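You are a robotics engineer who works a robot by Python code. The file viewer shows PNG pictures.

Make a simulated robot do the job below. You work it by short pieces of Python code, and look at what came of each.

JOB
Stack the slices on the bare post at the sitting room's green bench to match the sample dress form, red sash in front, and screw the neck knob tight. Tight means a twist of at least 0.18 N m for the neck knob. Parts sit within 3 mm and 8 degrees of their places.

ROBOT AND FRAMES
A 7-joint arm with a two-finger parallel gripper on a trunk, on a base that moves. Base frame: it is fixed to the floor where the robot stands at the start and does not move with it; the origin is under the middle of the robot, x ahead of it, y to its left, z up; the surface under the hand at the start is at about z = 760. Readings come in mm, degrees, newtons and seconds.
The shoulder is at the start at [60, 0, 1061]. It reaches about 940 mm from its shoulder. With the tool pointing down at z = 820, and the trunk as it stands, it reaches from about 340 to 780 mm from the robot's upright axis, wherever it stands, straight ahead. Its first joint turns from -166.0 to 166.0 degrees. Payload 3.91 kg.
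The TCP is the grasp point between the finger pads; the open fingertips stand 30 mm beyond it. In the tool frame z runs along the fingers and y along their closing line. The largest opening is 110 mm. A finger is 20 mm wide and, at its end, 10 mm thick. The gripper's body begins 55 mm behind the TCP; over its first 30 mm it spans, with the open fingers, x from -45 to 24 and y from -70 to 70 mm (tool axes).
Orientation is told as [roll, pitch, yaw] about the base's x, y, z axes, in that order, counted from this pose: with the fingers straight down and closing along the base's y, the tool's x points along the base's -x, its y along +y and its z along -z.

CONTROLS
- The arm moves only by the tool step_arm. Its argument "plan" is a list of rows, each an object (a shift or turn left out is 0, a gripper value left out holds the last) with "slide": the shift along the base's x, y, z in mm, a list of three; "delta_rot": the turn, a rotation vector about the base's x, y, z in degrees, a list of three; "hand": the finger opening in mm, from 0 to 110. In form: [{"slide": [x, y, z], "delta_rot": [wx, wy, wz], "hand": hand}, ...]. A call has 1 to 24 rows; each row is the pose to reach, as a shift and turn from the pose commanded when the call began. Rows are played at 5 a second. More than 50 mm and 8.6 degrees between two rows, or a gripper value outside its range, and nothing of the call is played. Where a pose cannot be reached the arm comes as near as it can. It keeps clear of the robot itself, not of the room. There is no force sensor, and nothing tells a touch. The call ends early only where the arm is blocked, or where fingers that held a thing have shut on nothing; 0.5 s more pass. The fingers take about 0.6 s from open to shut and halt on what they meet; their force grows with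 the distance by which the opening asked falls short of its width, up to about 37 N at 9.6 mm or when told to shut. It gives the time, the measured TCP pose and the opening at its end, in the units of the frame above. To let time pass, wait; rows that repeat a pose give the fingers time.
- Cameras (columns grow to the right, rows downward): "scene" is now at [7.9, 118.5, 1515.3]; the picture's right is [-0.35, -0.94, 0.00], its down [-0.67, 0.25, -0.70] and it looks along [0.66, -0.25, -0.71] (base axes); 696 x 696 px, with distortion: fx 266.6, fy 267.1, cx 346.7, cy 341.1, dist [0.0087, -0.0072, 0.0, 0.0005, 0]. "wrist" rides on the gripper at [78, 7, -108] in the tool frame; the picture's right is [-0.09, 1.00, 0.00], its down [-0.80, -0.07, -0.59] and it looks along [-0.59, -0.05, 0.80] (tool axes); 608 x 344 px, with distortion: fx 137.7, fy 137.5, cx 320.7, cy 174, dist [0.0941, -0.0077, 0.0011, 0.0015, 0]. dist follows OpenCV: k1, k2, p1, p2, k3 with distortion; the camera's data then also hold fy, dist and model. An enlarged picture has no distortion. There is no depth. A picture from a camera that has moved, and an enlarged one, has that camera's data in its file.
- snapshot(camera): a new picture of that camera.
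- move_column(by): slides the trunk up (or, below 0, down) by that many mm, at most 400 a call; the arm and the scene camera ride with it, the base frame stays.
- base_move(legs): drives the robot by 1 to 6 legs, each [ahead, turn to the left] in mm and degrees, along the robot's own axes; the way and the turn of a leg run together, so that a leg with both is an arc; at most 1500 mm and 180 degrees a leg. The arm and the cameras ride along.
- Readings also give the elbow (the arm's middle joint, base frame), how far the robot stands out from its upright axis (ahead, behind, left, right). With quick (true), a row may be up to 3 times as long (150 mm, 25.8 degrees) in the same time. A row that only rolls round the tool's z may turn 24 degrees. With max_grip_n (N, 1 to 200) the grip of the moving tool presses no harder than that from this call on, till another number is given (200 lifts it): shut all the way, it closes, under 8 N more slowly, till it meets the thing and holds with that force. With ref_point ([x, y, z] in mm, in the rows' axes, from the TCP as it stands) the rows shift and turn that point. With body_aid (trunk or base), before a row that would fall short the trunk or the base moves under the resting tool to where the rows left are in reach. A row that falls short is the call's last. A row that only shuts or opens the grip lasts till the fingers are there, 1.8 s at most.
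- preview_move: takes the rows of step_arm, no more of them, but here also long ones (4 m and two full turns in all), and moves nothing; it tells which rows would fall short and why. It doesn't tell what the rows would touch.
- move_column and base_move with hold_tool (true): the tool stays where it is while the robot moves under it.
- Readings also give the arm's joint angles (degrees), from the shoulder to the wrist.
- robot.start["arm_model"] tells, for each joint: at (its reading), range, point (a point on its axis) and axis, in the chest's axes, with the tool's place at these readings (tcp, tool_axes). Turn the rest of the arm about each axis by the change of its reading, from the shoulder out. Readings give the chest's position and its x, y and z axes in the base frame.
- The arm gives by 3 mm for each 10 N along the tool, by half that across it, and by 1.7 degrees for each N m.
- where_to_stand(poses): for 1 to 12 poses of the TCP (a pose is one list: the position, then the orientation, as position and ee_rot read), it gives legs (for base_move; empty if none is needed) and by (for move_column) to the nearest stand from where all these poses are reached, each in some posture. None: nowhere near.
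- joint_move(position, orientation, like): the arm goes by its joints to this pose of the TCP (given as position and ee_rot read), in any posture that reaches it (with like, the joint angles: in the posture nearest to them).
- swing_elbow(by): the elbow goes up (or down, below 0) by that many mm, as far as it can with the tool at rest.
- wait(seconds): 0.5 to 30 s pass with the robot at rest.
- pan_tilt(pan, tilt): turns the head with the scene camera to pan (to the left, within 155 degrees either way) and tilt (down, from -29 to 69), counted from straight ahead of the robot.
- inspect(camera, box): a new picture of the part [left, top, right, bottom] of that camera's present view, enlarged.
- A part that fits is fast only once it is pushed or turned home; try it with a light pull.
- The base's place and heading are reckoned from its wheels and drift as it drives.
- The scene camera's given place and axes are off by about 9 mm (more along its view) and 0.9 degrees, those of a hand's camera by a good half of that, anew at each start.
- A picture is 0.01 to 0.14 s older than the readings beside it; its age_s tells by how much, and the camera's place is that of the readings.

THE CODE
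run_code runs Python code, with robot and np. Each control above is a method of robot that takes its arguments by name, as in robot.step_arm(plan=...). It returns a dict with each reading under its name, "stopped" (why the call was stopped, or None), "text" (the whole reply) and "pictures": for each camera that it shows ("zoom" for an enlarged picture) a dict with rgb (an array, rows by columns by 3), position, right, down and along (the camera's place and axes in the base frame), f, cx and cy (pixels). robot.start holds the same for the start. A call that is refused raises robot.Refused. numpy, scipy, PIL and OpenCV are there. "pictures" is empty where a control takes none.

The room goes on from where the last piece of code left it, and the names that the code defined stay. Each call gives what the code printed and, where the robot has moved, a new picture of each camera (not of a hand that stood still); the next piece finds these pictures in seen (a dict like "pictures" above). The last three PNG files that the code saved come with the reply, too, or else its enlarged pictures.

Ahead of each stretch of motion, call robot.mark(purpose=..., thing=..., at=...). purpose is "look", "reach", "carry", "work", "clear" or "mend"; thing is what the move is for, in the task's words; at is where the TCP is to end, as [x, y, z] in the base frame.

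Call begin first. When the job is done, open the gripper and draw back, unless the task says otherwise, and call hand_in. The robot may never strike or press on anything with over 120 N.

Request:
begin()

```text
The code runs in /workdir/runs/start0.
time_s: 0.0
position: [383.7, -131.5, 1104.2]
ee_rot: [0.0, 0.0, 0.0]
finger_gap: 109.9
joint angles: [15.1, -2.1, -6.9, 120.3, -0.3, 61.8, -21.9]
elbow: [77.0, -10.9, 1442.1]
trunk travel left (down, up): [-506.0, 104.0]
robot x, y, heading: [4.0, -0.3, -0.0]
stands out: [438.0, 250.0, 258.0, 258.0]
chest position: [0.9, 0.9, 1061.2]
chest axes: [[1.0, 0.0, 0.0], [0.0, 1.0, 0.0], [0.0, 0.0, 1.0]]
head pan, tilt: [-20.5, 45.3]
at 0 s; pictures: scene, wrist
```

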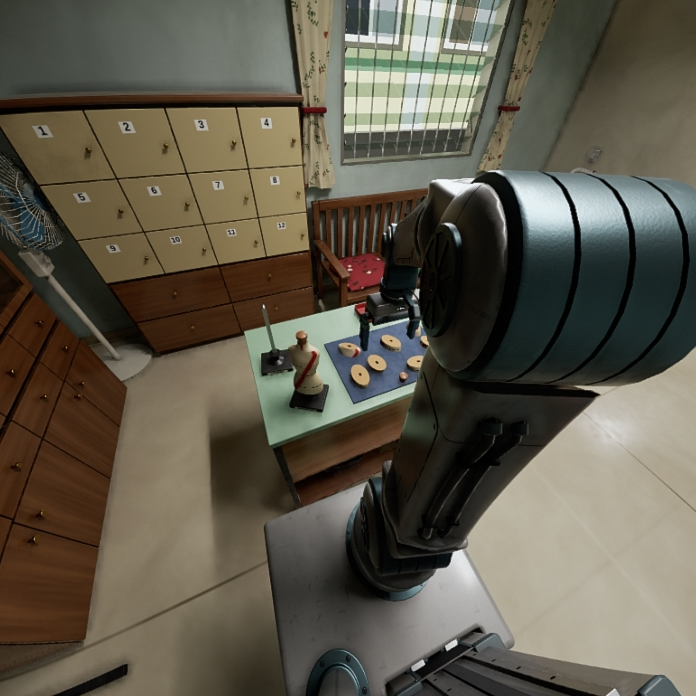

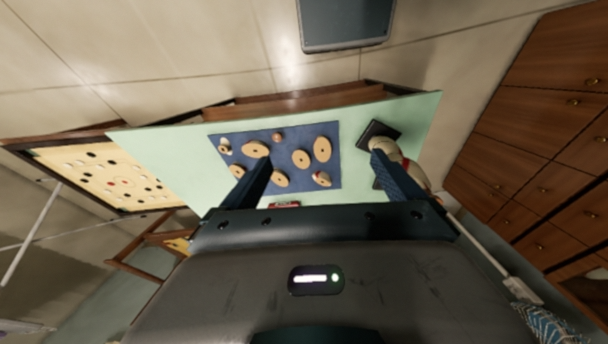

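```python
import cv2, json
from PIL import Image
print({k:v for k,v in robot.start.items() if k not in('pictures',)})
for k,p in robot.start['pictures'].items():
    print(k,{a:b for a,b in p.items() if a!='rgb'})
def save(p,name):
    Image.fromarray(np.asarray(p['rgb']).astype(np.uint8)).save(name)
r=robot.inspect(camera='scene',box=[240,290,356,420]); z1=r['pictures']['zoom']; save(z1,'a.png'); print(r['text'])
r=robot.inspect(camera='scene',box=[320,300,436,416]); z2=r['pictures']['zoom']; save(z2,'b.png')
r=robot.inspect(camera='wrist',box=[200,100,360,215]); z3=r['pictures']['zoom']; save(z3,'c.png')
print({a:b for a,b in z3.items() if a!='rgb'}, z3['rgb'].shape)
```

```text
{'stopped': None, 'text': 'time_s: 0.0\nposition: [383.7, -131.5, 1104.2]\nee_rot: [0.0, 0.0, 0.0]\nfinger_gap: 109.9\njoint angles: [15.1, -2.1, -6.9, 120.3, -0.3, 61.8, -21.9]\nelbow: [77.0, -10.9, 1442.1]\ntrunk travel left (down, up): [-506.0, 104.0]\nrobot x, y, heading: [4.0, -0.3, -0.0]\nstands out: [438.0, 250.0, 258.0, 258.0]\nchest position: [0.9, 0.9, 1061.2]\nchest axes: [[1.0, 0.0, 0.0], [0.0, 1.0, 0.0], [0.0, 0.0, 1.0]]\nhead pan, tilt: [-20.5, 45.3]', 'time_s': 0.0, 'position': [383.7, -131.5, 1104.2], 'ee_rot': [0.0, 0.0, 0.0], 'finger_gap': 109.9, 'joint angles': [15.1, -2.1, -6.9, 120.3, -0.3, 61.8, -21.9], 'elbow': [77.0, -10.9, 1442.1], 'trunk travel left (down, up)': [-506.0, 104.0], 'robot x, y, heading': [4.0, -0.3, -0.0], 'stands out': [438.0, 250.0, 258.0, 258.0], 'chest position': [0.9, 0.9, 1061.2], 'chest axes': [[1.0, 0.0, 0.0], [0.0, 1.0, 0.0], [0.0, 0.0, 1.0]], 'head pan, tilt': [-20.5, 45.3], 'arm_model': {'at': [15.06, -2.12, -6.94, 120.34, -0.29, 61.77, -21.86], 'range': [[-164.0, 164.0], [-84.0, 118.0], [-147.0, 147.0], [2.0, 147.0], [-164.0, 164.0], [-115.0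, 115.0], [-172.0, 172.0]], 'point': [[60.0, 0.0, -159.9], [60.0, 0.0, 0.1], [55.9, 1.0, 114.0], [81.4, -10.6, 381.2], [189.5, -54.1, 361.5], [384.1, -132.2, 248.9], [384.1, -132.2, 178.9]], 'axis': [[0.0, 0.0, -1.0], [0.2598, 0.9657, 0.0], [-0.0358, 0.0096, 0.9993], [0.3746, 0.9272, 0.0045], [0.8177, -0.328, -0.4731], [0.3723, 0.9281, 0.0], [-0.0001, 0.0001, -1.0]], 'slides': [False, False, False, False, False, False, False], 'tcp': [384.1, -132.2, 43.9], 'tool_axes': [[-1.0, 0.0, 0.0001], [0.0, 1.0, 0.0001], [-0.0001, 0.0001, -1.0]]}}
scene {'position': array([   7.9,  118.5, 1515.3]), 'right': array([-0.3505, -0.9366,  0.    ]), 'down': array([-0.6658,  0.2491, -0.7033]), 'along': array([ 0.6587, -0.2466, -0.7109]), 'f': 266.6, 'cx': 346.7, 'cy': 341.1, 'fy': 267.1, 'dist': array([ 0.0087, -0.0072,  0.    ,  0.0005,  0.    ]), 'model': 'radial', 'age_s': 0.055}
wrist {'position': array([ 305. , -125.6, 1212.7]), 'right': array([8.820e-02, 9.961e-01, 6.000e-04]), 'down': array([ 0.8012, -0.0712,  0.5941]), 'along': array([ 0.5919, -0.0519, -0.8044]), 'f': 137.7, 'cx': 320.7, 'cy': 174.0, 'fy': 137.5, 'dist': array([ 0.0941, -0.0077,  0.0011,  0.0015,  0.    ]), 'model': 'radial', 'age_s': 0.025}
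5.37 times; it has an f, cx and cy of its own
{'position': array([ 305. , -125.6, 1212.7]), 'right': array([8.820e-02, 9.961e-01, 6.000e-04]), 'down': array([ 0.8012, -0.0712,  0.5941]), 'along': array([ 0.5919, -0.0519, -0.8044]), 'f': 423.6, 'cx': 419.6, 'cy': 221.3, 'age_s': 0.025} (346, 608, 3)
at 0 s; pictures: a.png, b.png, c.png
```

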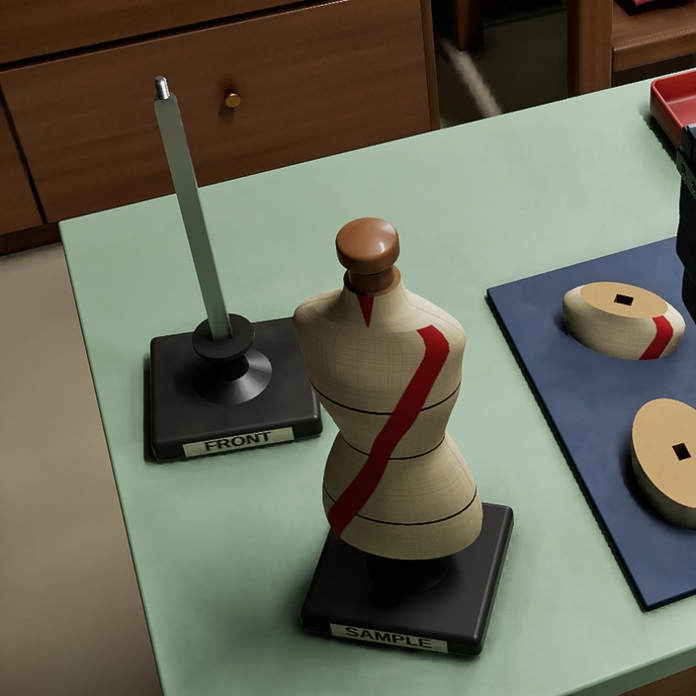

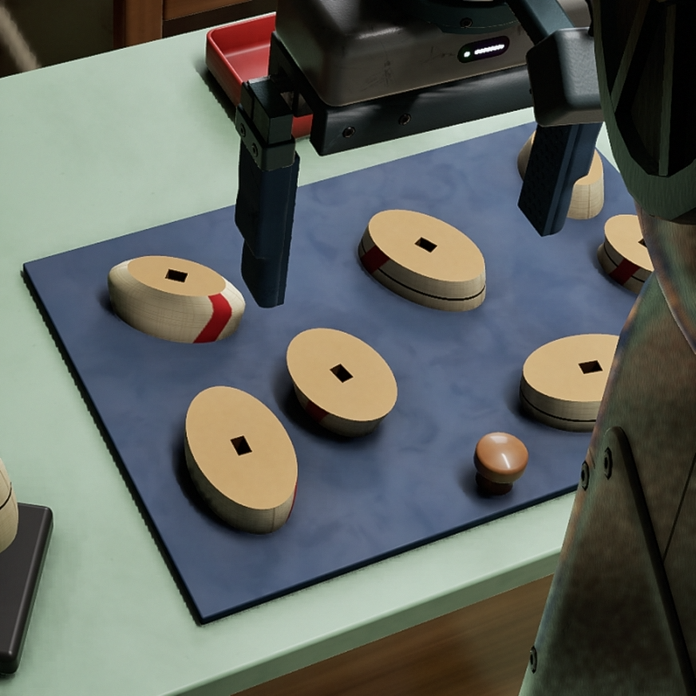

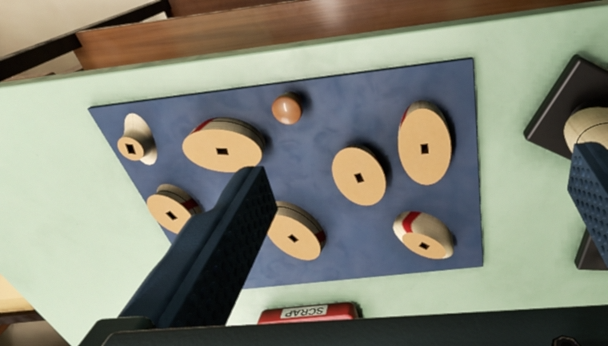

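```python
def zoom(cam,box,name=None,scale=1):
    r=robot.inspect(camera=cam,box=[int(b) for b in box]); z=r['pictures']['zoom']
    if name:
        im=Image.fromarray(np.asarray(z['rgb']).astype(np.uint8))
        if scale!=1: im=im.resize((int(im.width*scale),int(im.height*scale)),Image.BICUBIC)
        im.save(name)
    return z
zs=zoom('scene',[270,322,350,402],'a.png',1.5)
zp=zoom('scene',[235,297,320,382],'b.png',1.5)
zw=zoom('wrist',[340,105,460,205],'c.png',2)
for z in (zs,zp,zw): print({a:b for a,b in z.items() if a!='rgb'}, z['rgb'].shape)
```

```text
{'position': array([   7.9,  118.5, 1515.3]), 'right': array([-0.3505, -0.9366,  0.    ]), 'down': array([-0.6658,  0.2491, -0.7033]), 'along': array([ 0.6587, -0.2466, -0.7109]), 'f': 2319.7, 'cx': 666.9, 'cy': 166.5, 'age_s': 0.055} (696, 696, 3)
{'position': array([   7.9,  118.5, 1515.3]), 'right': array([-0.3505, -0.9366,  0.    ]), 'down': array([-0.6658,  0.2491, -0.7033]), 'along': array([ 0.6587, -0.2466, -0.7109]), 'f': 2184.4, 'cx': 914.4, 'cy': 361.1, 'age_s': 0.055} (696, 696, 3)
{'position': array([ 305. , -125.6, 1212.7]), 'right': array([8.820e-02, 9.961e-01, 6.000e-04]), 'down': array([ 0.8012, -0.0712,  0.5941]), 'along': array([ 0.5919, -0.0519, -0.8044]), 'f': 483.9, 'cx': 44.5, 'cy': 237.3, 'age_s': 0.025} (346, 608, 3)
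at 0 s; pictures: a.png, b.png, c.png
```

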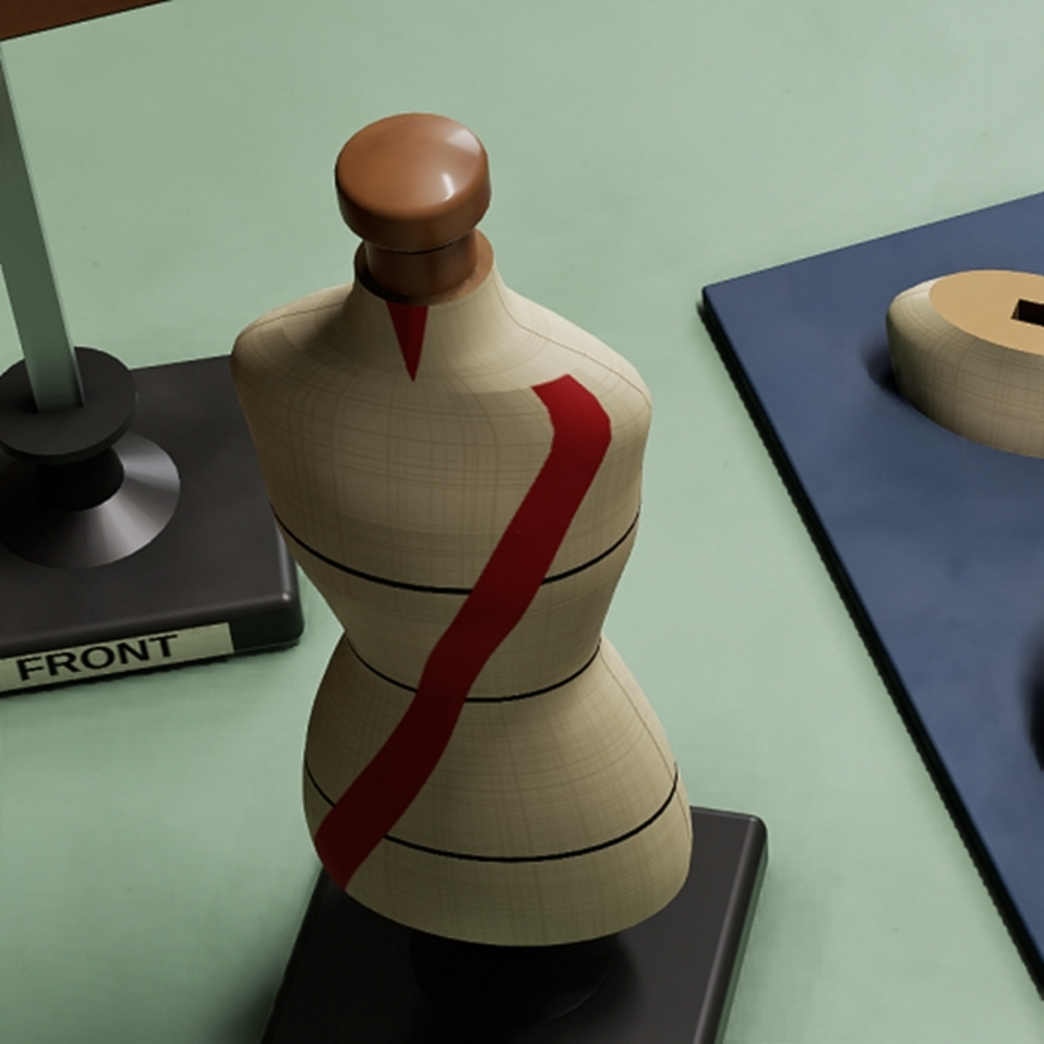

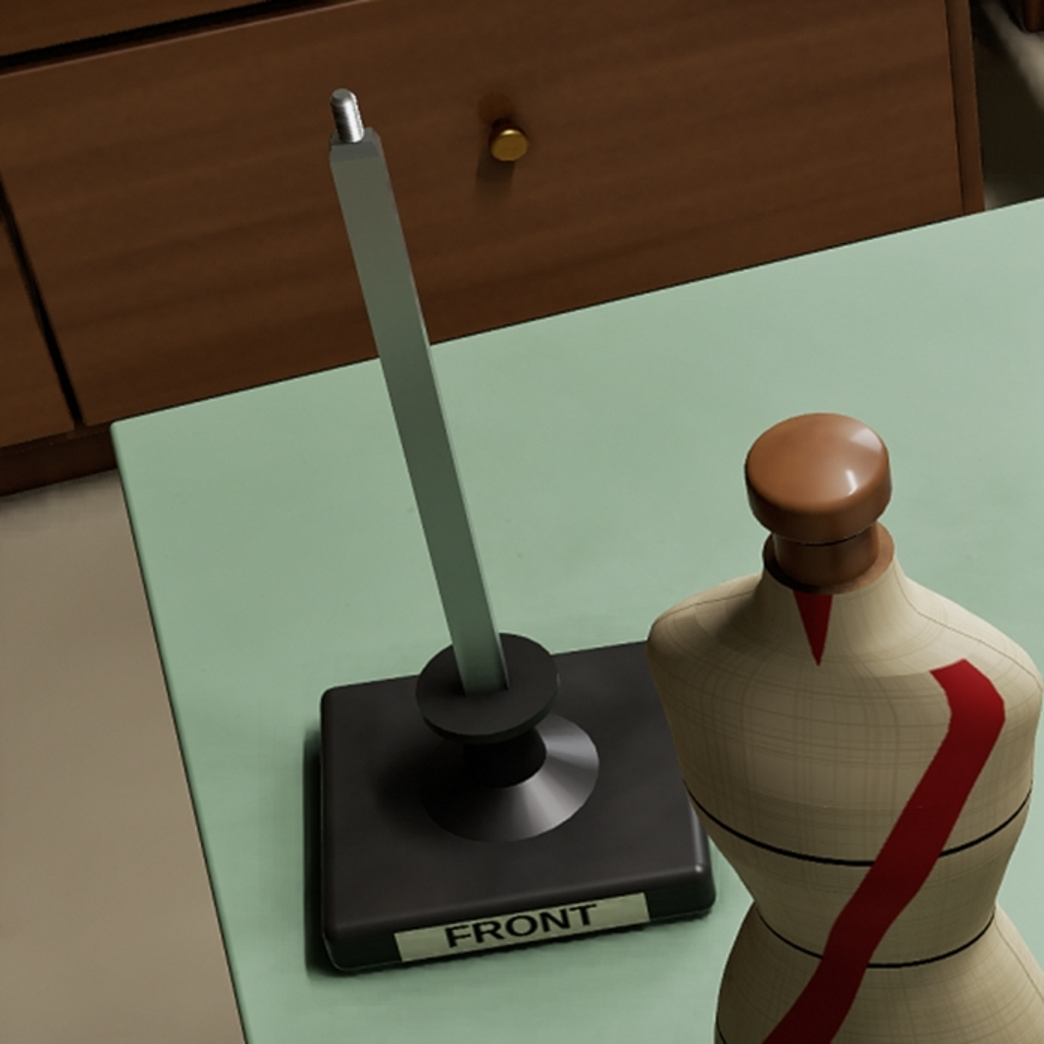

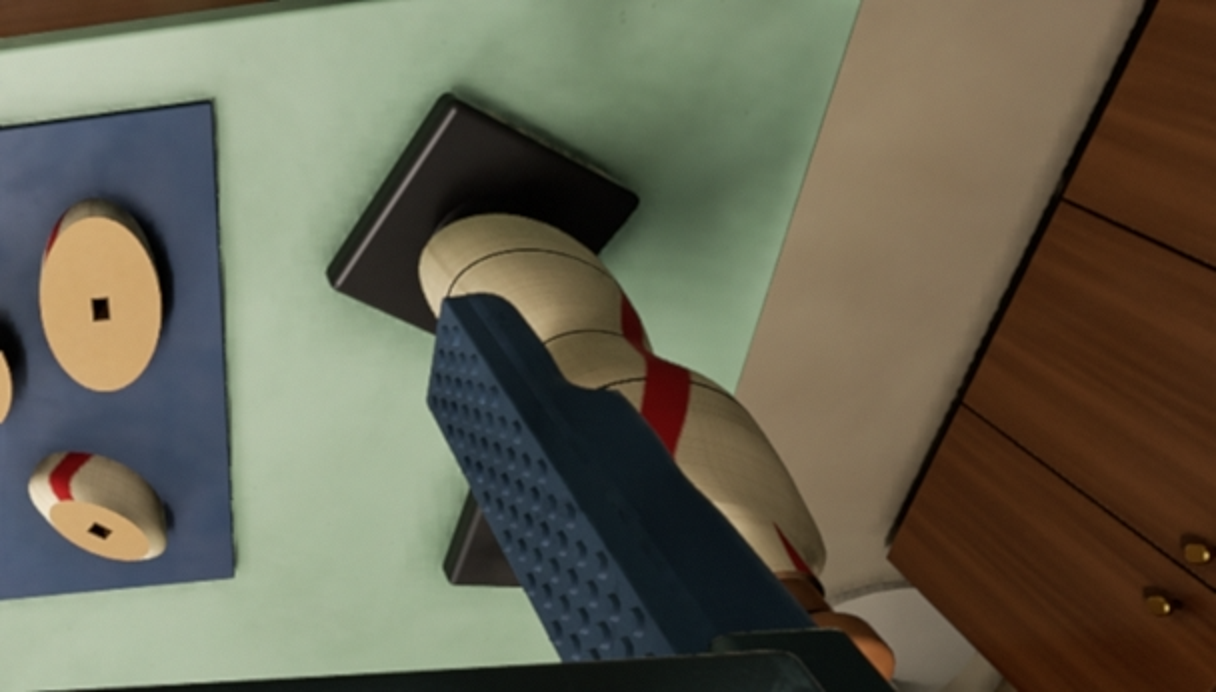

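```python
def ray(p,u,v):
    if 'dist' in p and p.get('dist') is not None:
        K=np.array([[p['f'],0,p['cx']],[0,p.get('fy',p['f']),p['cy']],[0,0,1.]])
        x,y=cv2.undistortPointsIter(np.array([[[u,v]]],float),K,np.array(p['dist'],float),None,None,(cv2.TERM_CRITERIA_COUNT|cv2.TERM_CRITERIA_EPS,100,1e-9))[0,0]
    else:
        x=(u-p['cx'])/p['f']; y=(v-p['cy'])/p['f']
    d=np.array(p['right'])*x+np.array(p['down'])*y+np.array(p['along'])
    return np.array(p['position'],float), d/np.linalg.norm(d)
def onz(p,u,v,z):
    o,d=ray(p,u,v); return o+d*(z-o[2])/d[2]
def proj(p,X):
    X=np.atleast_2d(np.array(X,float))-p['position']
    c=np.stack([X@p['right'],X@p['down'],X@p['along']],1)
    if p.get('dist') is not None:
        K=np.array([[p['f'],0,p['cx']],[0,p.get('fy',p['f']),p['cy']],[0,0,1.]])
        return cv2.projectPoints(c,np.zeros(3),np.zeros(3),K,np.array(p['dist'],float))[0][:,0]
    return np.stack([p['f']*c[:,0]/c[:,2]+p['cx'],p['f']*c[:,1]/c[:,2]+p['cy']],1)
def tri(obs):
    A=np.zeros((3,3));b=np.zeros(3);R=[]
    for p,u,v in obs:
        o,d=ray(p,u,v);M=np.eye(3)-np.outer(d,d);A+=M;b+=M@o;R.append((o,M))
    X=np.linalg.solve(A,b)
    return X,[round(float(np.linalg.norm(M@(X-o))),2) for o,M in R]
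np.set_printoptions(precision=2,suppress=True,linewidth=160)
for n,a,b in [('A',(176,275),(424,246)),('B',(240,445),(424,149)),('C',(341,373),(359,177)),('D',(426,244),(293,238)),('E',(590,367),(222,151)),('mat1',(24,265),(482,266)),('mat2',(202,621),(473,58)),('knob',(501,453),(286,111))]:
    print(n,tri([(z2,*a),(z3,*b)]))
za=zoom('scene',[330,335,390,395],'a.png',1.5)
zb=zoom('scene',[375,315,435,375],'b.png',1.5)
zc=zoom('wrist',[210,120,310,195],'c.png',2)
```

```text
A (array([ 705.52, -154.21,  730.77]), [0.09, 0.09])
B (array([ 548.33, -138.97,  737.27]), [4.12, 4.12])
C (array([ 592.45, -229.81,  717.95]), [4.92, 4.92])
D (array([ 766.28, -393.49,  615.07]), [4.34, 4.34])
E (array([ 514.4 , -365.49,  762.73]), [10.61, 10.61])
mat1 (array([774.26, -66.13, 706.91]), [0.69, 0.69])
mat2 (array([446.51, -75.19, 729.97]), [4.99, 4.99])
knob (array([ 482.27, -286.85,  745.76]), [8.91, 8.91])
at 0 s; pictures: a.png, b.png, c.png
```

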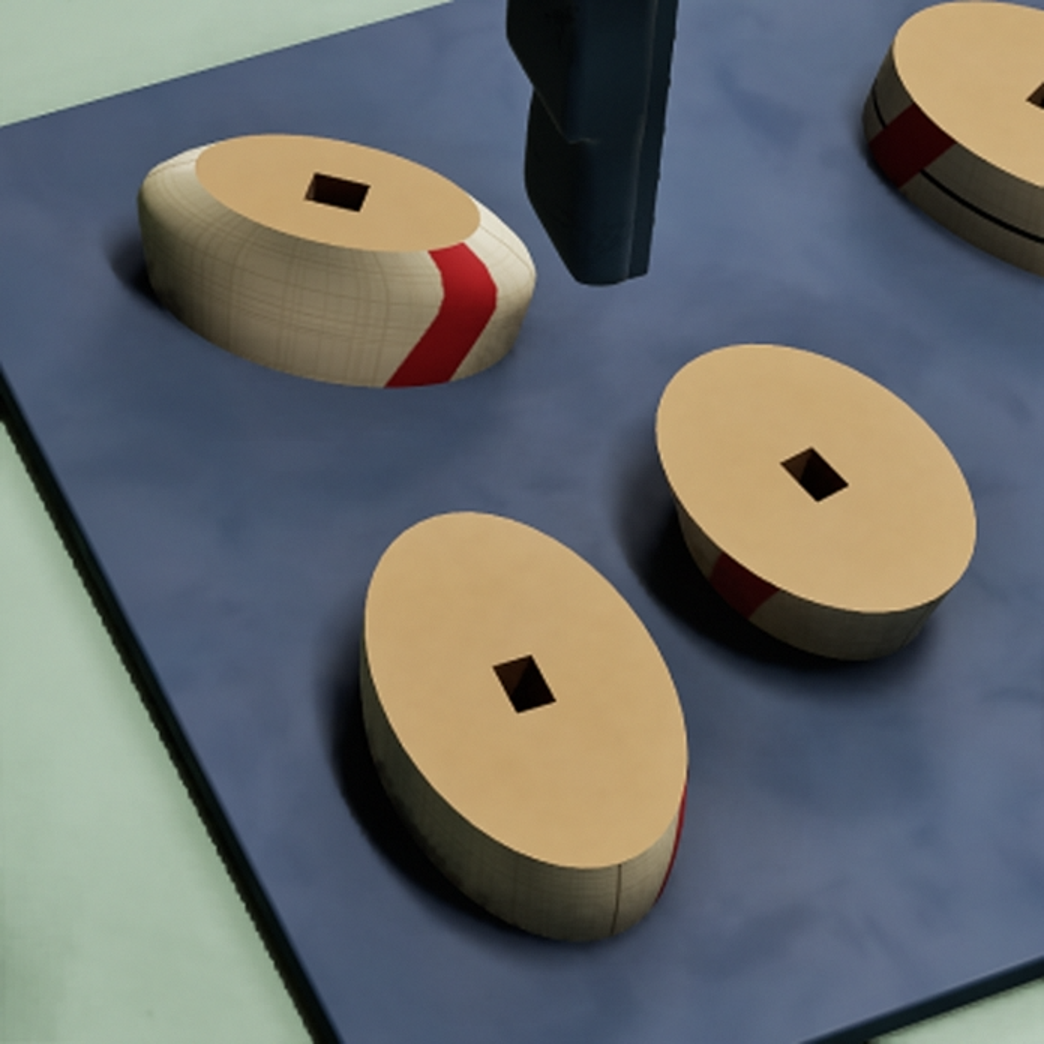

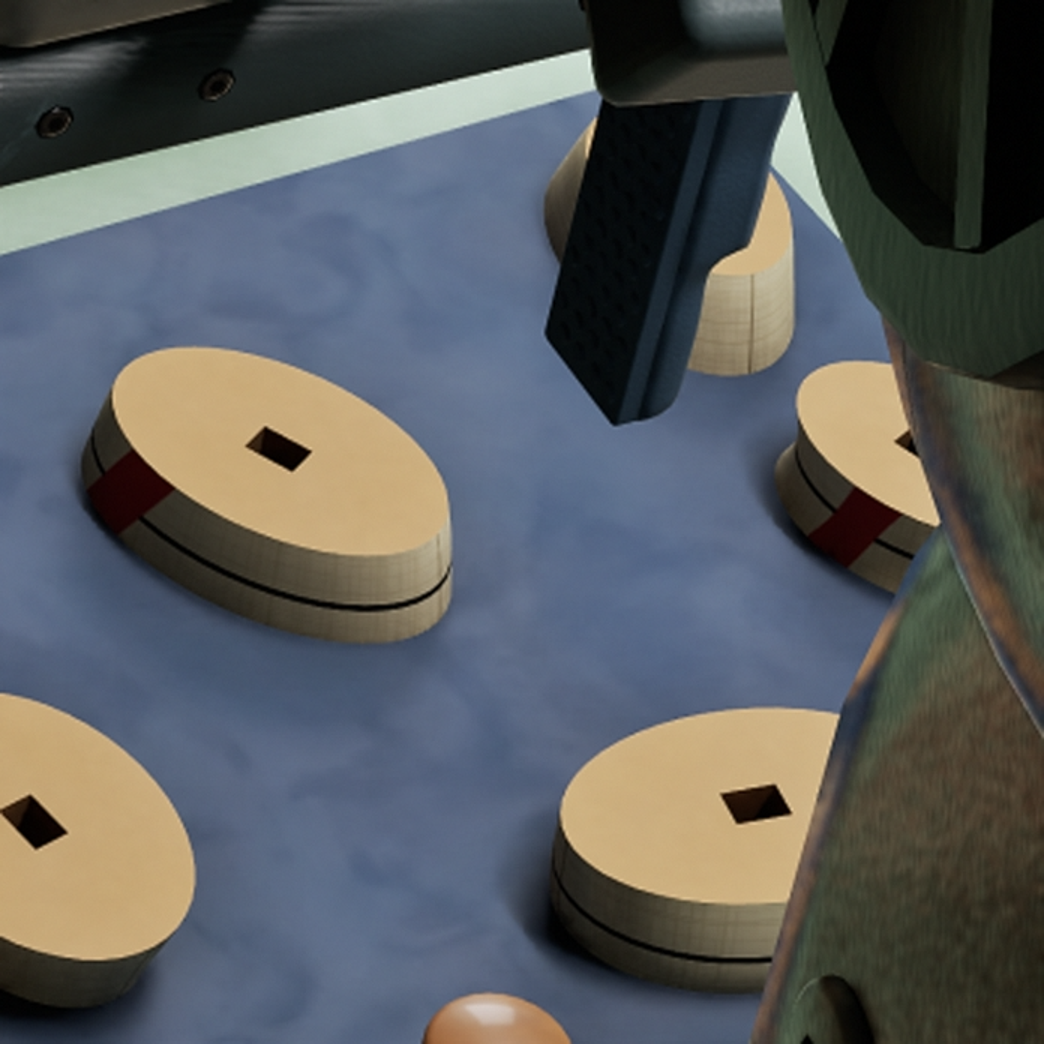

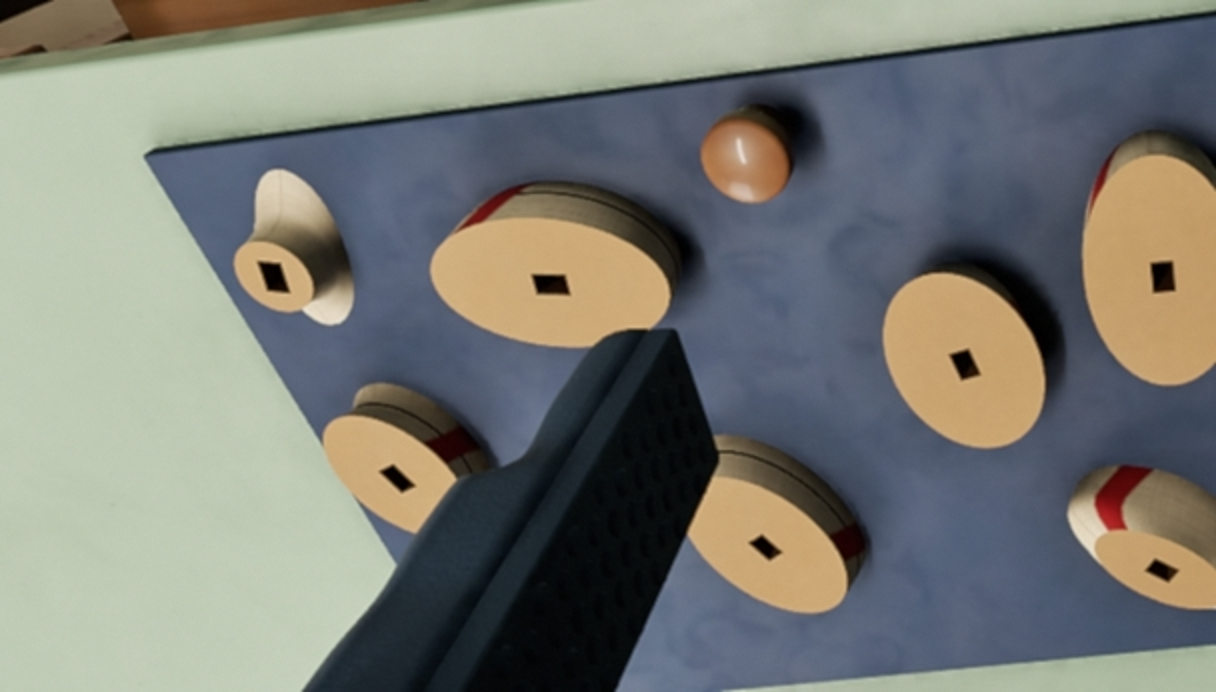

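```python
for n,a,b,z in [('A',(176,275),(424,246),792),('B',(240,445),(424,149),790),('C',(341,373),(359,177),790),('D',(426,244),(293,238),790),('E',(590,367),(222,151),790),('mat1',(24,265),(482,266),763),('mat2',(202,621),(473,58),763),('knob',(501,453),(286,111),795)]:
    print(n,onz(z2,*a,z),onz(z3,*b,z))
print('F',onz(z3,171,215,790),'H',onz(z3,131,149,790),'G',onz(z2,566,158,790),'matc',onz(z3,89,108,763))
print('post base corners',[onz(zp,u/1.5,v/1.5,775) for u,v in [(322,690),(328,940),(712,872)]])
print('sample base',[onz(z1,u,v,775) for u,v in [(302,615),(481,640),(514,506)]], [onz(zw,u/2,v/2,775) for u,v in [(450,100),(638,200),(332,285)]])
print('table',[onz(z1,u,v,760) for u,v in [(60,222),(165,695),(690,68),(590,695)]])
s0=robot.start['pictures']['scene']; w0=robot.start['pictures']['wrist']
print(onz(s0,269,444,760),onz(w0,441,91,760),onz(w0,106,133,760))
for z in (1000,1020,1040,1060): print(z,onz(zp,343/1.5,95/1.5,z),onz(zs,412/1.5,160/1.5,z))
for z in (800,810,820): print(z,onz(zp,486/1.5,684/1.5,z))
zg=zoom('scene',[345,245,455,355],'a.png',1.5)
zg2=zoom('wrist',[170,120,470,300],'b.png',2)
```

```text
A [ 651.17 -132.93  792.  ] [ 654.53 -150.58  792.  ]
B [ 515.67 -120.02  790.  ] [ 517.83 -139.32  790.  ]
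C [ 544.02 -196.34  790.  ] [ 546.68 -216.79  790.  ]
D [ 622.59 -292.75  790.  ] [ 628.12 -316.3   790.  ]
E [ 496.5  -336.57  790.  ] [ 500.51 -361.8   790.  ]
mat1 [720.2  -53.24 763.  ] [723.06 -72.65 763.  ]
mat2 [432.35 -64.44 763.  ] [433.01 -81.59 763.  ]
knob [ 455.65 -253.36  795.  ] [ 459.78 -276.92  795.  ]
F [ 579.44 -455.74  790.  ] H [ 489.28 -460.69  790.  ] G [ 662.64 -418.64  790.  ] matc [ 449.07 -503.67  763.  ]
post base corners [array([746.3 , 182.99, 775.  ]), array([648.73, 194.72, 775.  ]), array([634.88,  87.31, 775.  ])]
sample base [array([492.21, 130.25, 775.  ]), array([439.43,  36.35, 775.  ]), array([522.58, -10.52, 775.  ])] [array([438.19,  21.36, 775.  ]), array([491.58, 114.42, 775.  ]), array([522.31, -24.74, 775.  ])]
table [array([908.1 , 233.03, 760.  ]), array([477.84, 215.23, 760.  ]), array([ 917.45, -296.77,  760.  ]), array([392.18, -13.68, 760.  ])]
[396.22 212.35 760.  ] [391.15 189.06 760.  ] [ 428.57 -780.16  760.  ]
1000 [ 728.02  129.78 1000.  ] [ 554.72   48.09 1000.  ]
1020 [ 700.07  129.34 1020.  ] [ 533.5    50.82 1020.  ]
1040 [ 672.12  128.91 1040.  ] [ 512.28   53.56 1040.  ]
1060 [ 644.17  128.47 1060.  ] [ 491.05   56.29 1060.  ]
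800 [706.85 135.25 800.  ]
810 [697.08 135.02 810.  ]
820 [687.31 134.79 820.  ]
at 0 s; pictures: a.png, b.png
```

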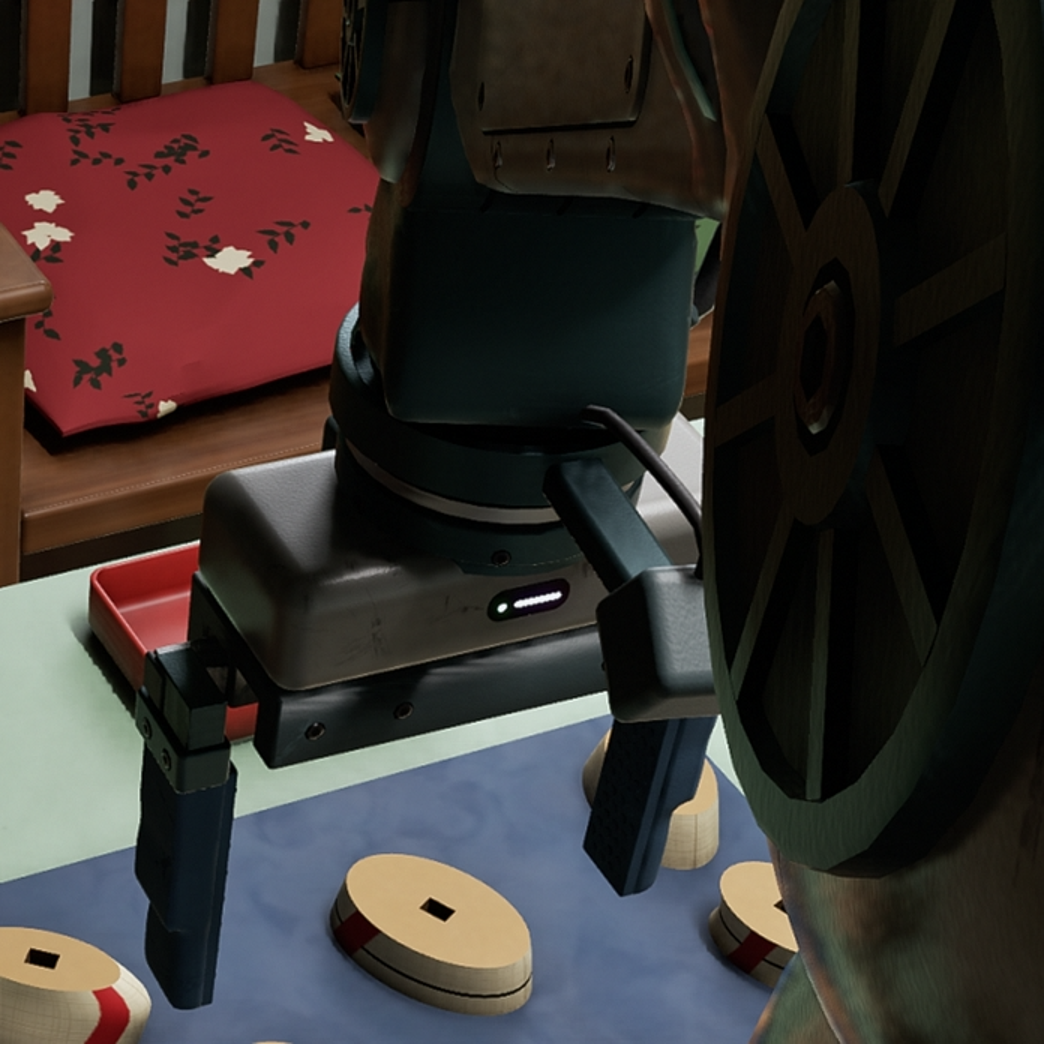

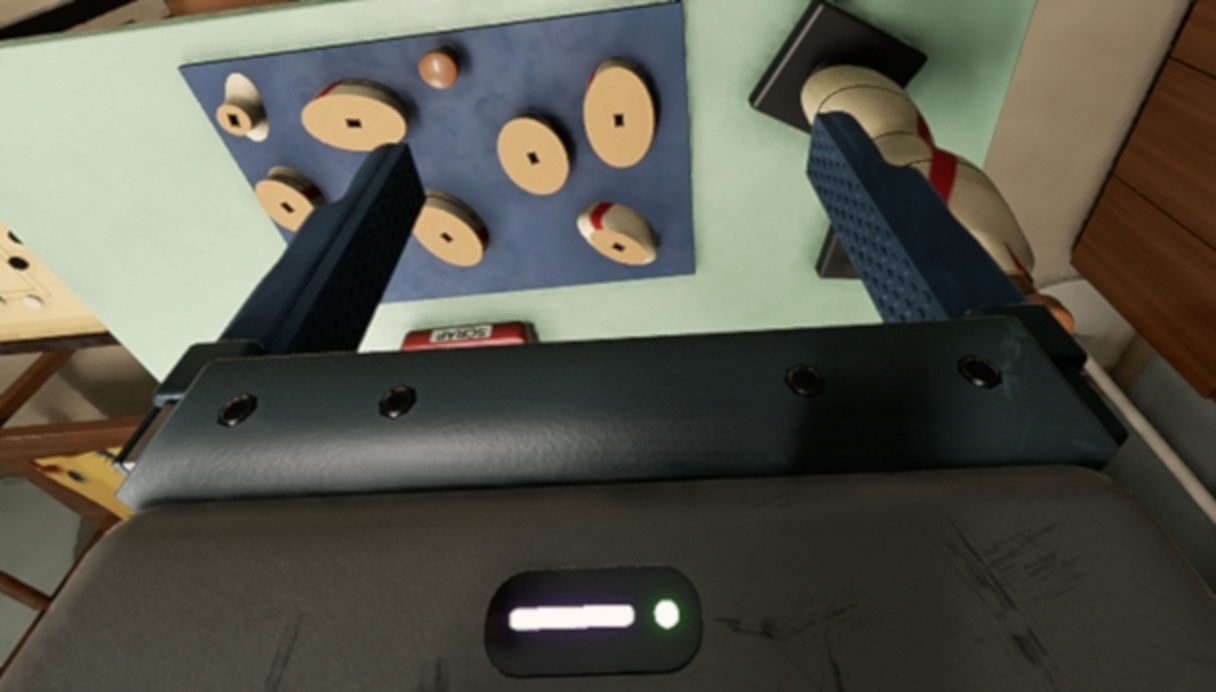

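```python
from scipy.spatial.transform import Rotation as Rot
from scipy.optimize import least_squares
from scipy import ndimage as ndi
R0=np.diag([-1.,1,-1])
def Rtool(rpy): return Rot.from_euler('xyz',rpy,degrees=True).as_matrix()@R0
def rpy_of(R): return Rot.from_matrix(R@R0.T).as_euler('xyz',degrees=True)
st=robot.start
P0=np.array(st['position']);Rt0=Rtool(st['ee_rot'])
for s in (-1,1):
    for x in (10,-10):
        X=P0+Rt0@np.array([x,55*s,30]); print(s,x,proj(zg2,X)*2,proj(zg,X)*1.5)
print(za['rgb'][400,330],za['rgb'][570,350],za['rgb'][200,200],za['rgb'][150,335],za['rgb'][300,200], za['rgb'][455,352])
def topfaces(p,minarea=300):
    im=p['rgb'].astype(np.float32); im=cv2.GaussianBlur(im,(0,0),0.7)
    r,g,b=im[...,0],im[...,1],im[...,2]
    m=(r>160)&(g/r>0.74)&(g/r<0.885)&(b/r>0.45)&(b/r<0.70)
    m=ndi.binary_opening(m,iterations=2)
    lab,n=ndi.label(m); out=[]
    for i in range(1,n+1):
        mm=(lab==i)
        if mm.sum()<minarea: continue
        cs,h=cv2.findContours(mm.astype(np.uint8),cv2.RETR_CCOMP,cv2.CHAIN_APPROX_NONE)
        cs=sorted(cs,key=lambda c:-cv2.contourArea(c))
        out.append([c[:,0].astype(float) for c in cs[:2]])
    return out
for nm,p in (('za',za),('zb',zb),('z3',z3)):
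  for f in topfaces(p):
    P=np.array([onz(p,u,v,790)[:2] for u,v in f[0]],np.float32)
    e=cv2.fitEllipse(P); s=f'{nm} c {np.array(e[0])} ax {np.array(e[1])} ang {e[2]:.1f}'
    if len(f)>1:
        H=np.array([onz(p,u,v,790)[:2] for u,v in f[1]],np.float32); q=cv2.minAreaRect(H); s+=f' hole {np.array(q[0])} {np.array(q[1])} {q[2]:.1f}'
    print(s)
```

```text
-1 10 [[416.75 133.14]] [[649.93 874.12]]
-1 -10 [[436.46 192.15]] [[609.31 822.39]]
1 10 [[815.85 100.96]] [[245.12 987.69]]
1 -10 [[806.97 164.42]] [[211.36 931.25]]
[193 161 111] [105  89  62] [125 113  88] [229 225 212] [ 70  81 103] [5 0 0]
za c [ 635.03 -279.55] ax [33.7  57.04] ang 74.5
za c [ 652.24 -133.29] ax [29.44 63.2 ] ang 141.6 hole [ 652.39 -133.53] [13.64  9.94] 51.8
za c [ 543.83 -196.19] ax [54.72 76.37] ang 103.8 hole [ 543.97 -196.29] [13.45  9.21] 12.1
za c [ 515.05 -120.25] ax [55.34 90.36] ang 91.5 hole [ 515.26 -120.35] [13.62  9.36] 0.8
zb c [ 645.03 -427.93] ax [11.81 32.19] ang 40.0
zb c [ 621.83 -292.17] ax [49.04 80.11] ang 120.0 hole [ 622.01 -292.43] [12.99  9.57] 29.8
zb c [ 581.44 -416.13] ax [23.97 50.93] ang 75.4
zb c [ 535.76 -204.43] ax [38.69 72.77] ang 73.0
zb c [ 499.72 -327.61] ax [45.62 64.75] ang 16.8 hole [ 496.33 -336.83] [13.14  9.56] 82.3
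zb c [ 466.14 -259.82] ax [12.16 17.31] ang 149.3
z3 c [ 516.57 -139.15] ax [56.28 91.25] ang 90.8 hole [ 517.28 -139.25] [10.95 13.45] 85.7
z3 c [ 499.15 -361.79] ax [50.78 82.78] ang 173.8 hole [ 500.52 -362.02] [14.33  9.79] 84.9
z3 c [ 487.78 -460.62] ax [24.08 26.36] ang 83.0 hole [ 489.26 -461.44] [10.24 15.2 ] 79.4
z3 c [ 546.87 -216.95] ax [55.62 76.25] ang 102.6 hole [ 547.36 -217.48] [14.54 10.36] 14.4
z3 c [ 575.93 -457.07] ax [43.1  52.22] ang 99.2 hole [ 579.75 -455.66] [14.03  8.95] 20.1
z3 c [ 627.94 -315.27] ax [50.34 76.57] ang 117.8 hole [ 628.41 -316.78] [13.96  9.85] 26.3
z3 c [ 654.38 -150.31] ax [31.54 62.61] ang 142.2 hole [ 655.54 -150.79] [13.43 11.34] 47.9
at 0 s; pictures: none, as the robot has not moved
```

```python
am=robot.start['arm_model']
Q0=np.array(am['at']);PT=np.array(am['point']);AX=np.array(am['axis']);AX/=np.linalg.norm(AX,axis=1)[:,None];RG=np.array(am['range'])
CH=np.array([0.9,0.9,1061.2])
def fk(q,ch=None):
    ch=CH if ch is None else ch
    R=np.eye(3);t=np.zeros(3);pts=[]
    for i in range(7):
        pts.append(R@PT[i]+t+ch)
        Ri=Rot.from_rotvec(AX[i]*np.radians(q[i]-Q0[i])).as_matrix()
        t=R@(PT[i]-Ri@PT[i])+t;R=R@Ri
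    return R@np.array(am['tcp'])+t+ch,R@R0,np.array(pts)
def Rg(h,tilt):
    # fingers point along heading h (deg), tilt from vertical; tilt>0: camera on the upper side
    h=np.radians(h);t=np.radians(tilt)
    H=np.array([np.cos(h),np.sin(h),0]);Z=np.array([0,0,1.])
    z=H*np.sin(t)-Z*np.cos(t); x=H*np.cos(t)+Z*np.sin(t)
    return np.stack([x,np.cross(z,x),z],1)
def ik(P,R,q0,ch=None,w=0.02):
    def f(q):
        p,r,pts=fk(q,ch)
        return np.r_[p-P,np.degrees(Rot.from_matrix(r@R.T).as_rotvec())*3,w*(q-q0)]
    s=least_squares(f,np.clip(q0,RG[:,0]+.1,RG[:,1]-.1),bounds=(RG[:,0],RG[:,1]))
    return s.x,np.linalg.norm(s.fun[:6])
def iks(P,R,ch=None):
    out=[]
    for q5 in (-90,0,90):
        for q7 in (-140,0,140):
            q,e=ik(np.array(P,float),R,np.array([0,30,0,90,q5,60,q7.]),ch,w=np.array([.002,.002,.03,.002,.002,.002,.002]))
            if e<1 and not any(np.abs(q-o).max()<25 for o in out): out.append(q)
    return out
S=dict(A=(653,-143,142),B=(516,-131,-89),C=(545,-208,103),D=(625,-306,120),E=(498,-351,174),F=(578,-446,110),G=(664,-430,None),H=(488,-450,-100))
for n,(x,y,f) in S.items():
    if f is None: continue
    for o,dh in (('R',-90),('L',90)):
        print(n,o,f+dh,[np.round(q).astype(int).tolist() for q in iks((x,y,795),Rg(f+dh,50))])
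for o,h in (('R',83),('L',-97)):
    for z in (845,1070):
        print('post',o,z,[np.round(q).astype(int).tolist() for q in iks((690,125,z),Rg(h,50))])
```

```text
Traceback (most recent call last):
  File "code6", line 29
    q,e=ik(np.array(P,float),R,np.array([0,30,0,90,q5,60,q7.]),ch,w=np.array([.002,.002,.03,.002,.002,.002,.002]))
                                                            ^
SyntaxError: invalid syntax
at 0 s; pictures: none, as the robot has not moved
```

```python
am=robot.start['arm_model']
Q0=np.array(am['at']);PT=np.array(am['point']);AX=np.array(am['axis']);AX/=np.linalg.norm(AX,axis=1)[:,None];RG=np.array(am['range'])
CH=np.array([0.9,0.9,1061.2])
def fk(q,ch=None):
    ch=CH if ch is None else ch
    R=np.eye(3);t=np.zeros(3);pts=[]
    for i in range(7):
        pts.append(R@PT[i]+t+ch)
        Ri=cv2.Rodrigues(AX[i]*np.radians(q[i]-Q0[i]))[0]
        t=R@(PT[i]-Ri@PT[i])+t;R=R@Ri
    return R@np.array(am['tcp'])+t+ch,R@R0,np.array(pts)
def Rg(h,tilt):
    # fingers point along heading h (deg), tilt from vertical; tilt>0: camera on the upper side
    h=np.radians(h);t=np.radians(tilt)
    H=np.array([np.cos(h),np.sin(h),0]);Z=np.array([0,0,1.])
    z=H*np.sin(t)-Z*np.cos(t); x=H*np.cos(t)+Z*np.sin(t)
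    return np.stack([x,np.cross(z,x),z],1)
def ik(P,R,q0,ch=None,w=0.02):
    def f(q):
        p,r,pts=fk(q,ch)
        return np.r_[p-P,np.degrees(cv2.Rodrigues(r@R.T)[0].ravel())*3,w*(q-q0)]
    s=least_squares(f,np.clip(q0,RG[:,0]+.1,RG[:,1]-.1),bounds=(RG[:,0],RG[:,1]),max_nfev=60)
    return s.x,np.linalg.norm(s.fun[:6])
def iks(P,R,ch=None):
    out=[]
    for q5 in (-90,0,90):
        for q7 in (-140,0,140):
            q,e=ik(np.array(P,float),R,np.array([0.,30,0,90,q5,60,q7]),ch,w=np.array([.002,.002,.03,.002,.002,.002,.002]))
            if e<1 and not any(np.abs(q-o).max()<40 for o in out): out.append(q)
    return out
S=dict(A=(653,-143,142),B=(516,-131,-89),C=(545,-208,103),D=(625,-306,120),E=(498,-351,174),F=(578,-446,110),G=(664,-430,None),H=(488,-450,-100))
for n,(x,y,f) in S.items():
    if f is None: continue
    for o,dh in (('R',-90),('L',90)):
        print(n,o,f+dh,[np.round(q).astype(int).tolist() for q in iks((x,y,795),Rg(f+dh,50))])
for o,h in (('R',83),('L',-97)):
    for z in (845,1070):
        print('post',o,z,[np.round(q).astype(int).tolist() for q in iks((690,125,z),Rg(h,50))])
```

```text
A R 52 [[30, 62, 2, 88, -108, -50, -140], [30, 62, 2, 88, 72, 51, 40]]
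A L 232 [[2, 79, 0, 46, -38, 90, -41], [2, 79, 0, 46, 141, -90, 139]]
B R -179 [[12, 68, 0, 71, -10, 90, -8]]
B L 1 [[13, 51, -12, 134, -27, -58, -172], [82, 84, 61, 134, -164, 47, -92], [30, 50, 6, 134, -22, -52, 172], [24, 50, 0, 134, 156, 54, -2]]
C R 13 [[36, 52, -1, 120, -56, -45, -170], [83, 76, 56, 120, -164, 16, -97], [57, 55, 23, 120, -51, -30, 172], [34, 52, -3, 120, 124, 46, 11]]
C L 193 [[15, 73, 0, 59, -21, 94, -21]]
D R 30 [[42, 63, 0, 84, -101, -48, -136], [55, 65, 20, 84, 60, 36, 50]]
D L 210 []
E R 84 [[50, 73, -1, 59, -146, -88, -149], [51, 73, 1, 59, 33, 88, 32]]
E L 264 [[23, 56, 0, 103, -89, 47, -27], [23, 56, 0, 103, 91, -47, 153]]
F R 20 [[53, 68, -1, 72, -108, -52, -127], [65, 70, 21, 72, 49, 40, 62]]
F L 200 []
H R -190 []
H L -10 [[57, 57, 0, 101, -67, -38, -154], [94, 74, 52, 101, -164, 5, -90], [87, 66, 40, 101, -57, -11, 172], [55, 57, -3, 101, 114, 40, 28]]
post R 845 [[5, 61, 4, 78, -120, -57, -128], [3, 61, 1, 78, 62, 58, 51]]
post R 1070 [[4, 41, 2, 75, -127, -70, -108], [3, 41, 0, 75, 54, 71, 72]]
post L 845 [[-23, 77, 0, 40, -41, 92, -50], [-23, 77, 1, 40, 138, -93, 130]]
post L 1070 [[-23, 62, 0, 34, -44, 108, -64], [-23, 62, 0, 34, 136, -108, 116]]
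at 0 s; pictures: none, as the robot has not moved
```

```python
import time
def mosaic(cam,xr,yr,f,base=None):
    if base is None: base=robot.snapshot(camera=cam)['pictures'][cam]
    Hh,Ww=base['rgb'].shape[:2]
    W=int((xr[1]-xr[0])*f);H=int((yr[1]-yr[0])*f);cx=-xr[0]*f;cy=-yr[0]*f
    acc=np.zeros((H,W,3),np.float32);wt=np.zeros((H,W),np.float32)
    nx=int(np.ceil(W/(Ww*0.92)));ny=int(np.ceil(H/(Hh*0.92)))
    K=np.array([[base['f'],0,base['cx']],[0,base['fy'],base['cy']],[0,0,1.]])
    for i in range(nx):
        for j in range(ny):
            xs=np.linspace(xr[0],xr[1],nx+1)[i:i+2];ys=np.linspace(yr[0],yr[1],ny+1)[j:j+2]
            g=np.array([[x,y,1.] for x in np.linspace(*xs,3) for y in np.linspace(*ys,3)])
            uv=cv2.projectPoints(g,np.zeros(3),np.zeros(3),K,np.array(base['dist'],float))[0][:,0]
            box=[max(0,np.floor(uv[:,0].min()-1)),max(0,np.floor(uv[:,1].min()-1)),min(Ww,np.ceil(uv[:,0].max()+2)),min(Hh,np.ceil(uv[:,1].max()+2))]
            if box[2]-box[0]<8 or box[3]-box[1]<8: continue
            z=zoom(cam,box); s=f/z['f']
            M=np.array([[s,0,cx-s*z['cx']],[0,s,cy-s*z['cy']]])
            h,w=z['rgb'].shape[:2]
            m=np.minimum.outer(np.minimum(np.arange(h),np.arange(h)[::-1]),np.minimum(np.arange(w),np.arange(w)[::-1])).astype(np.float32)
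            m=np.clip(m-1,0,30)
            mw=cv2.warpAffine(m,M,(W,H))
            acc+=cv2.warpAffine(z['rgb'].astype(np.float32),M,(W,H),flags=cv2.INTER_CUBIC,borderMode=cv2.BORDER_REPLICATE)*mw[...,None];wt+=mw
    rgb=np.clip(acc/np.maximum(wt,1e-6)[...,None],0,255).astype(np.uint8)
    return dict(rgb=rgb,f=f,cx=cx,cy=cy,cam=cam,**{k:np.array(z[k],float) for k in ('position','right','down','along')})
t=time.time()
W0=mosaic('wrist',(-1.0,0.9),(-0.55,0.3),760); save(W0,'a.png'); print(time.time()-t)
S0=mosaic('scene',(-0.42,0.36),(-0.2,0.42),1600); save(S0,'b.png'); print(time.time()-t)
print(W0['rgb'].shape,S0['rgb'].shape)
print(robot.snapshot(camera='wrist')['text'])
```

```text
4.376236438751221
8.569735765457153
(646, 1444, 3) (992, 1248, 3)
taken
at 0 s; pictures: a.png, b.png
```

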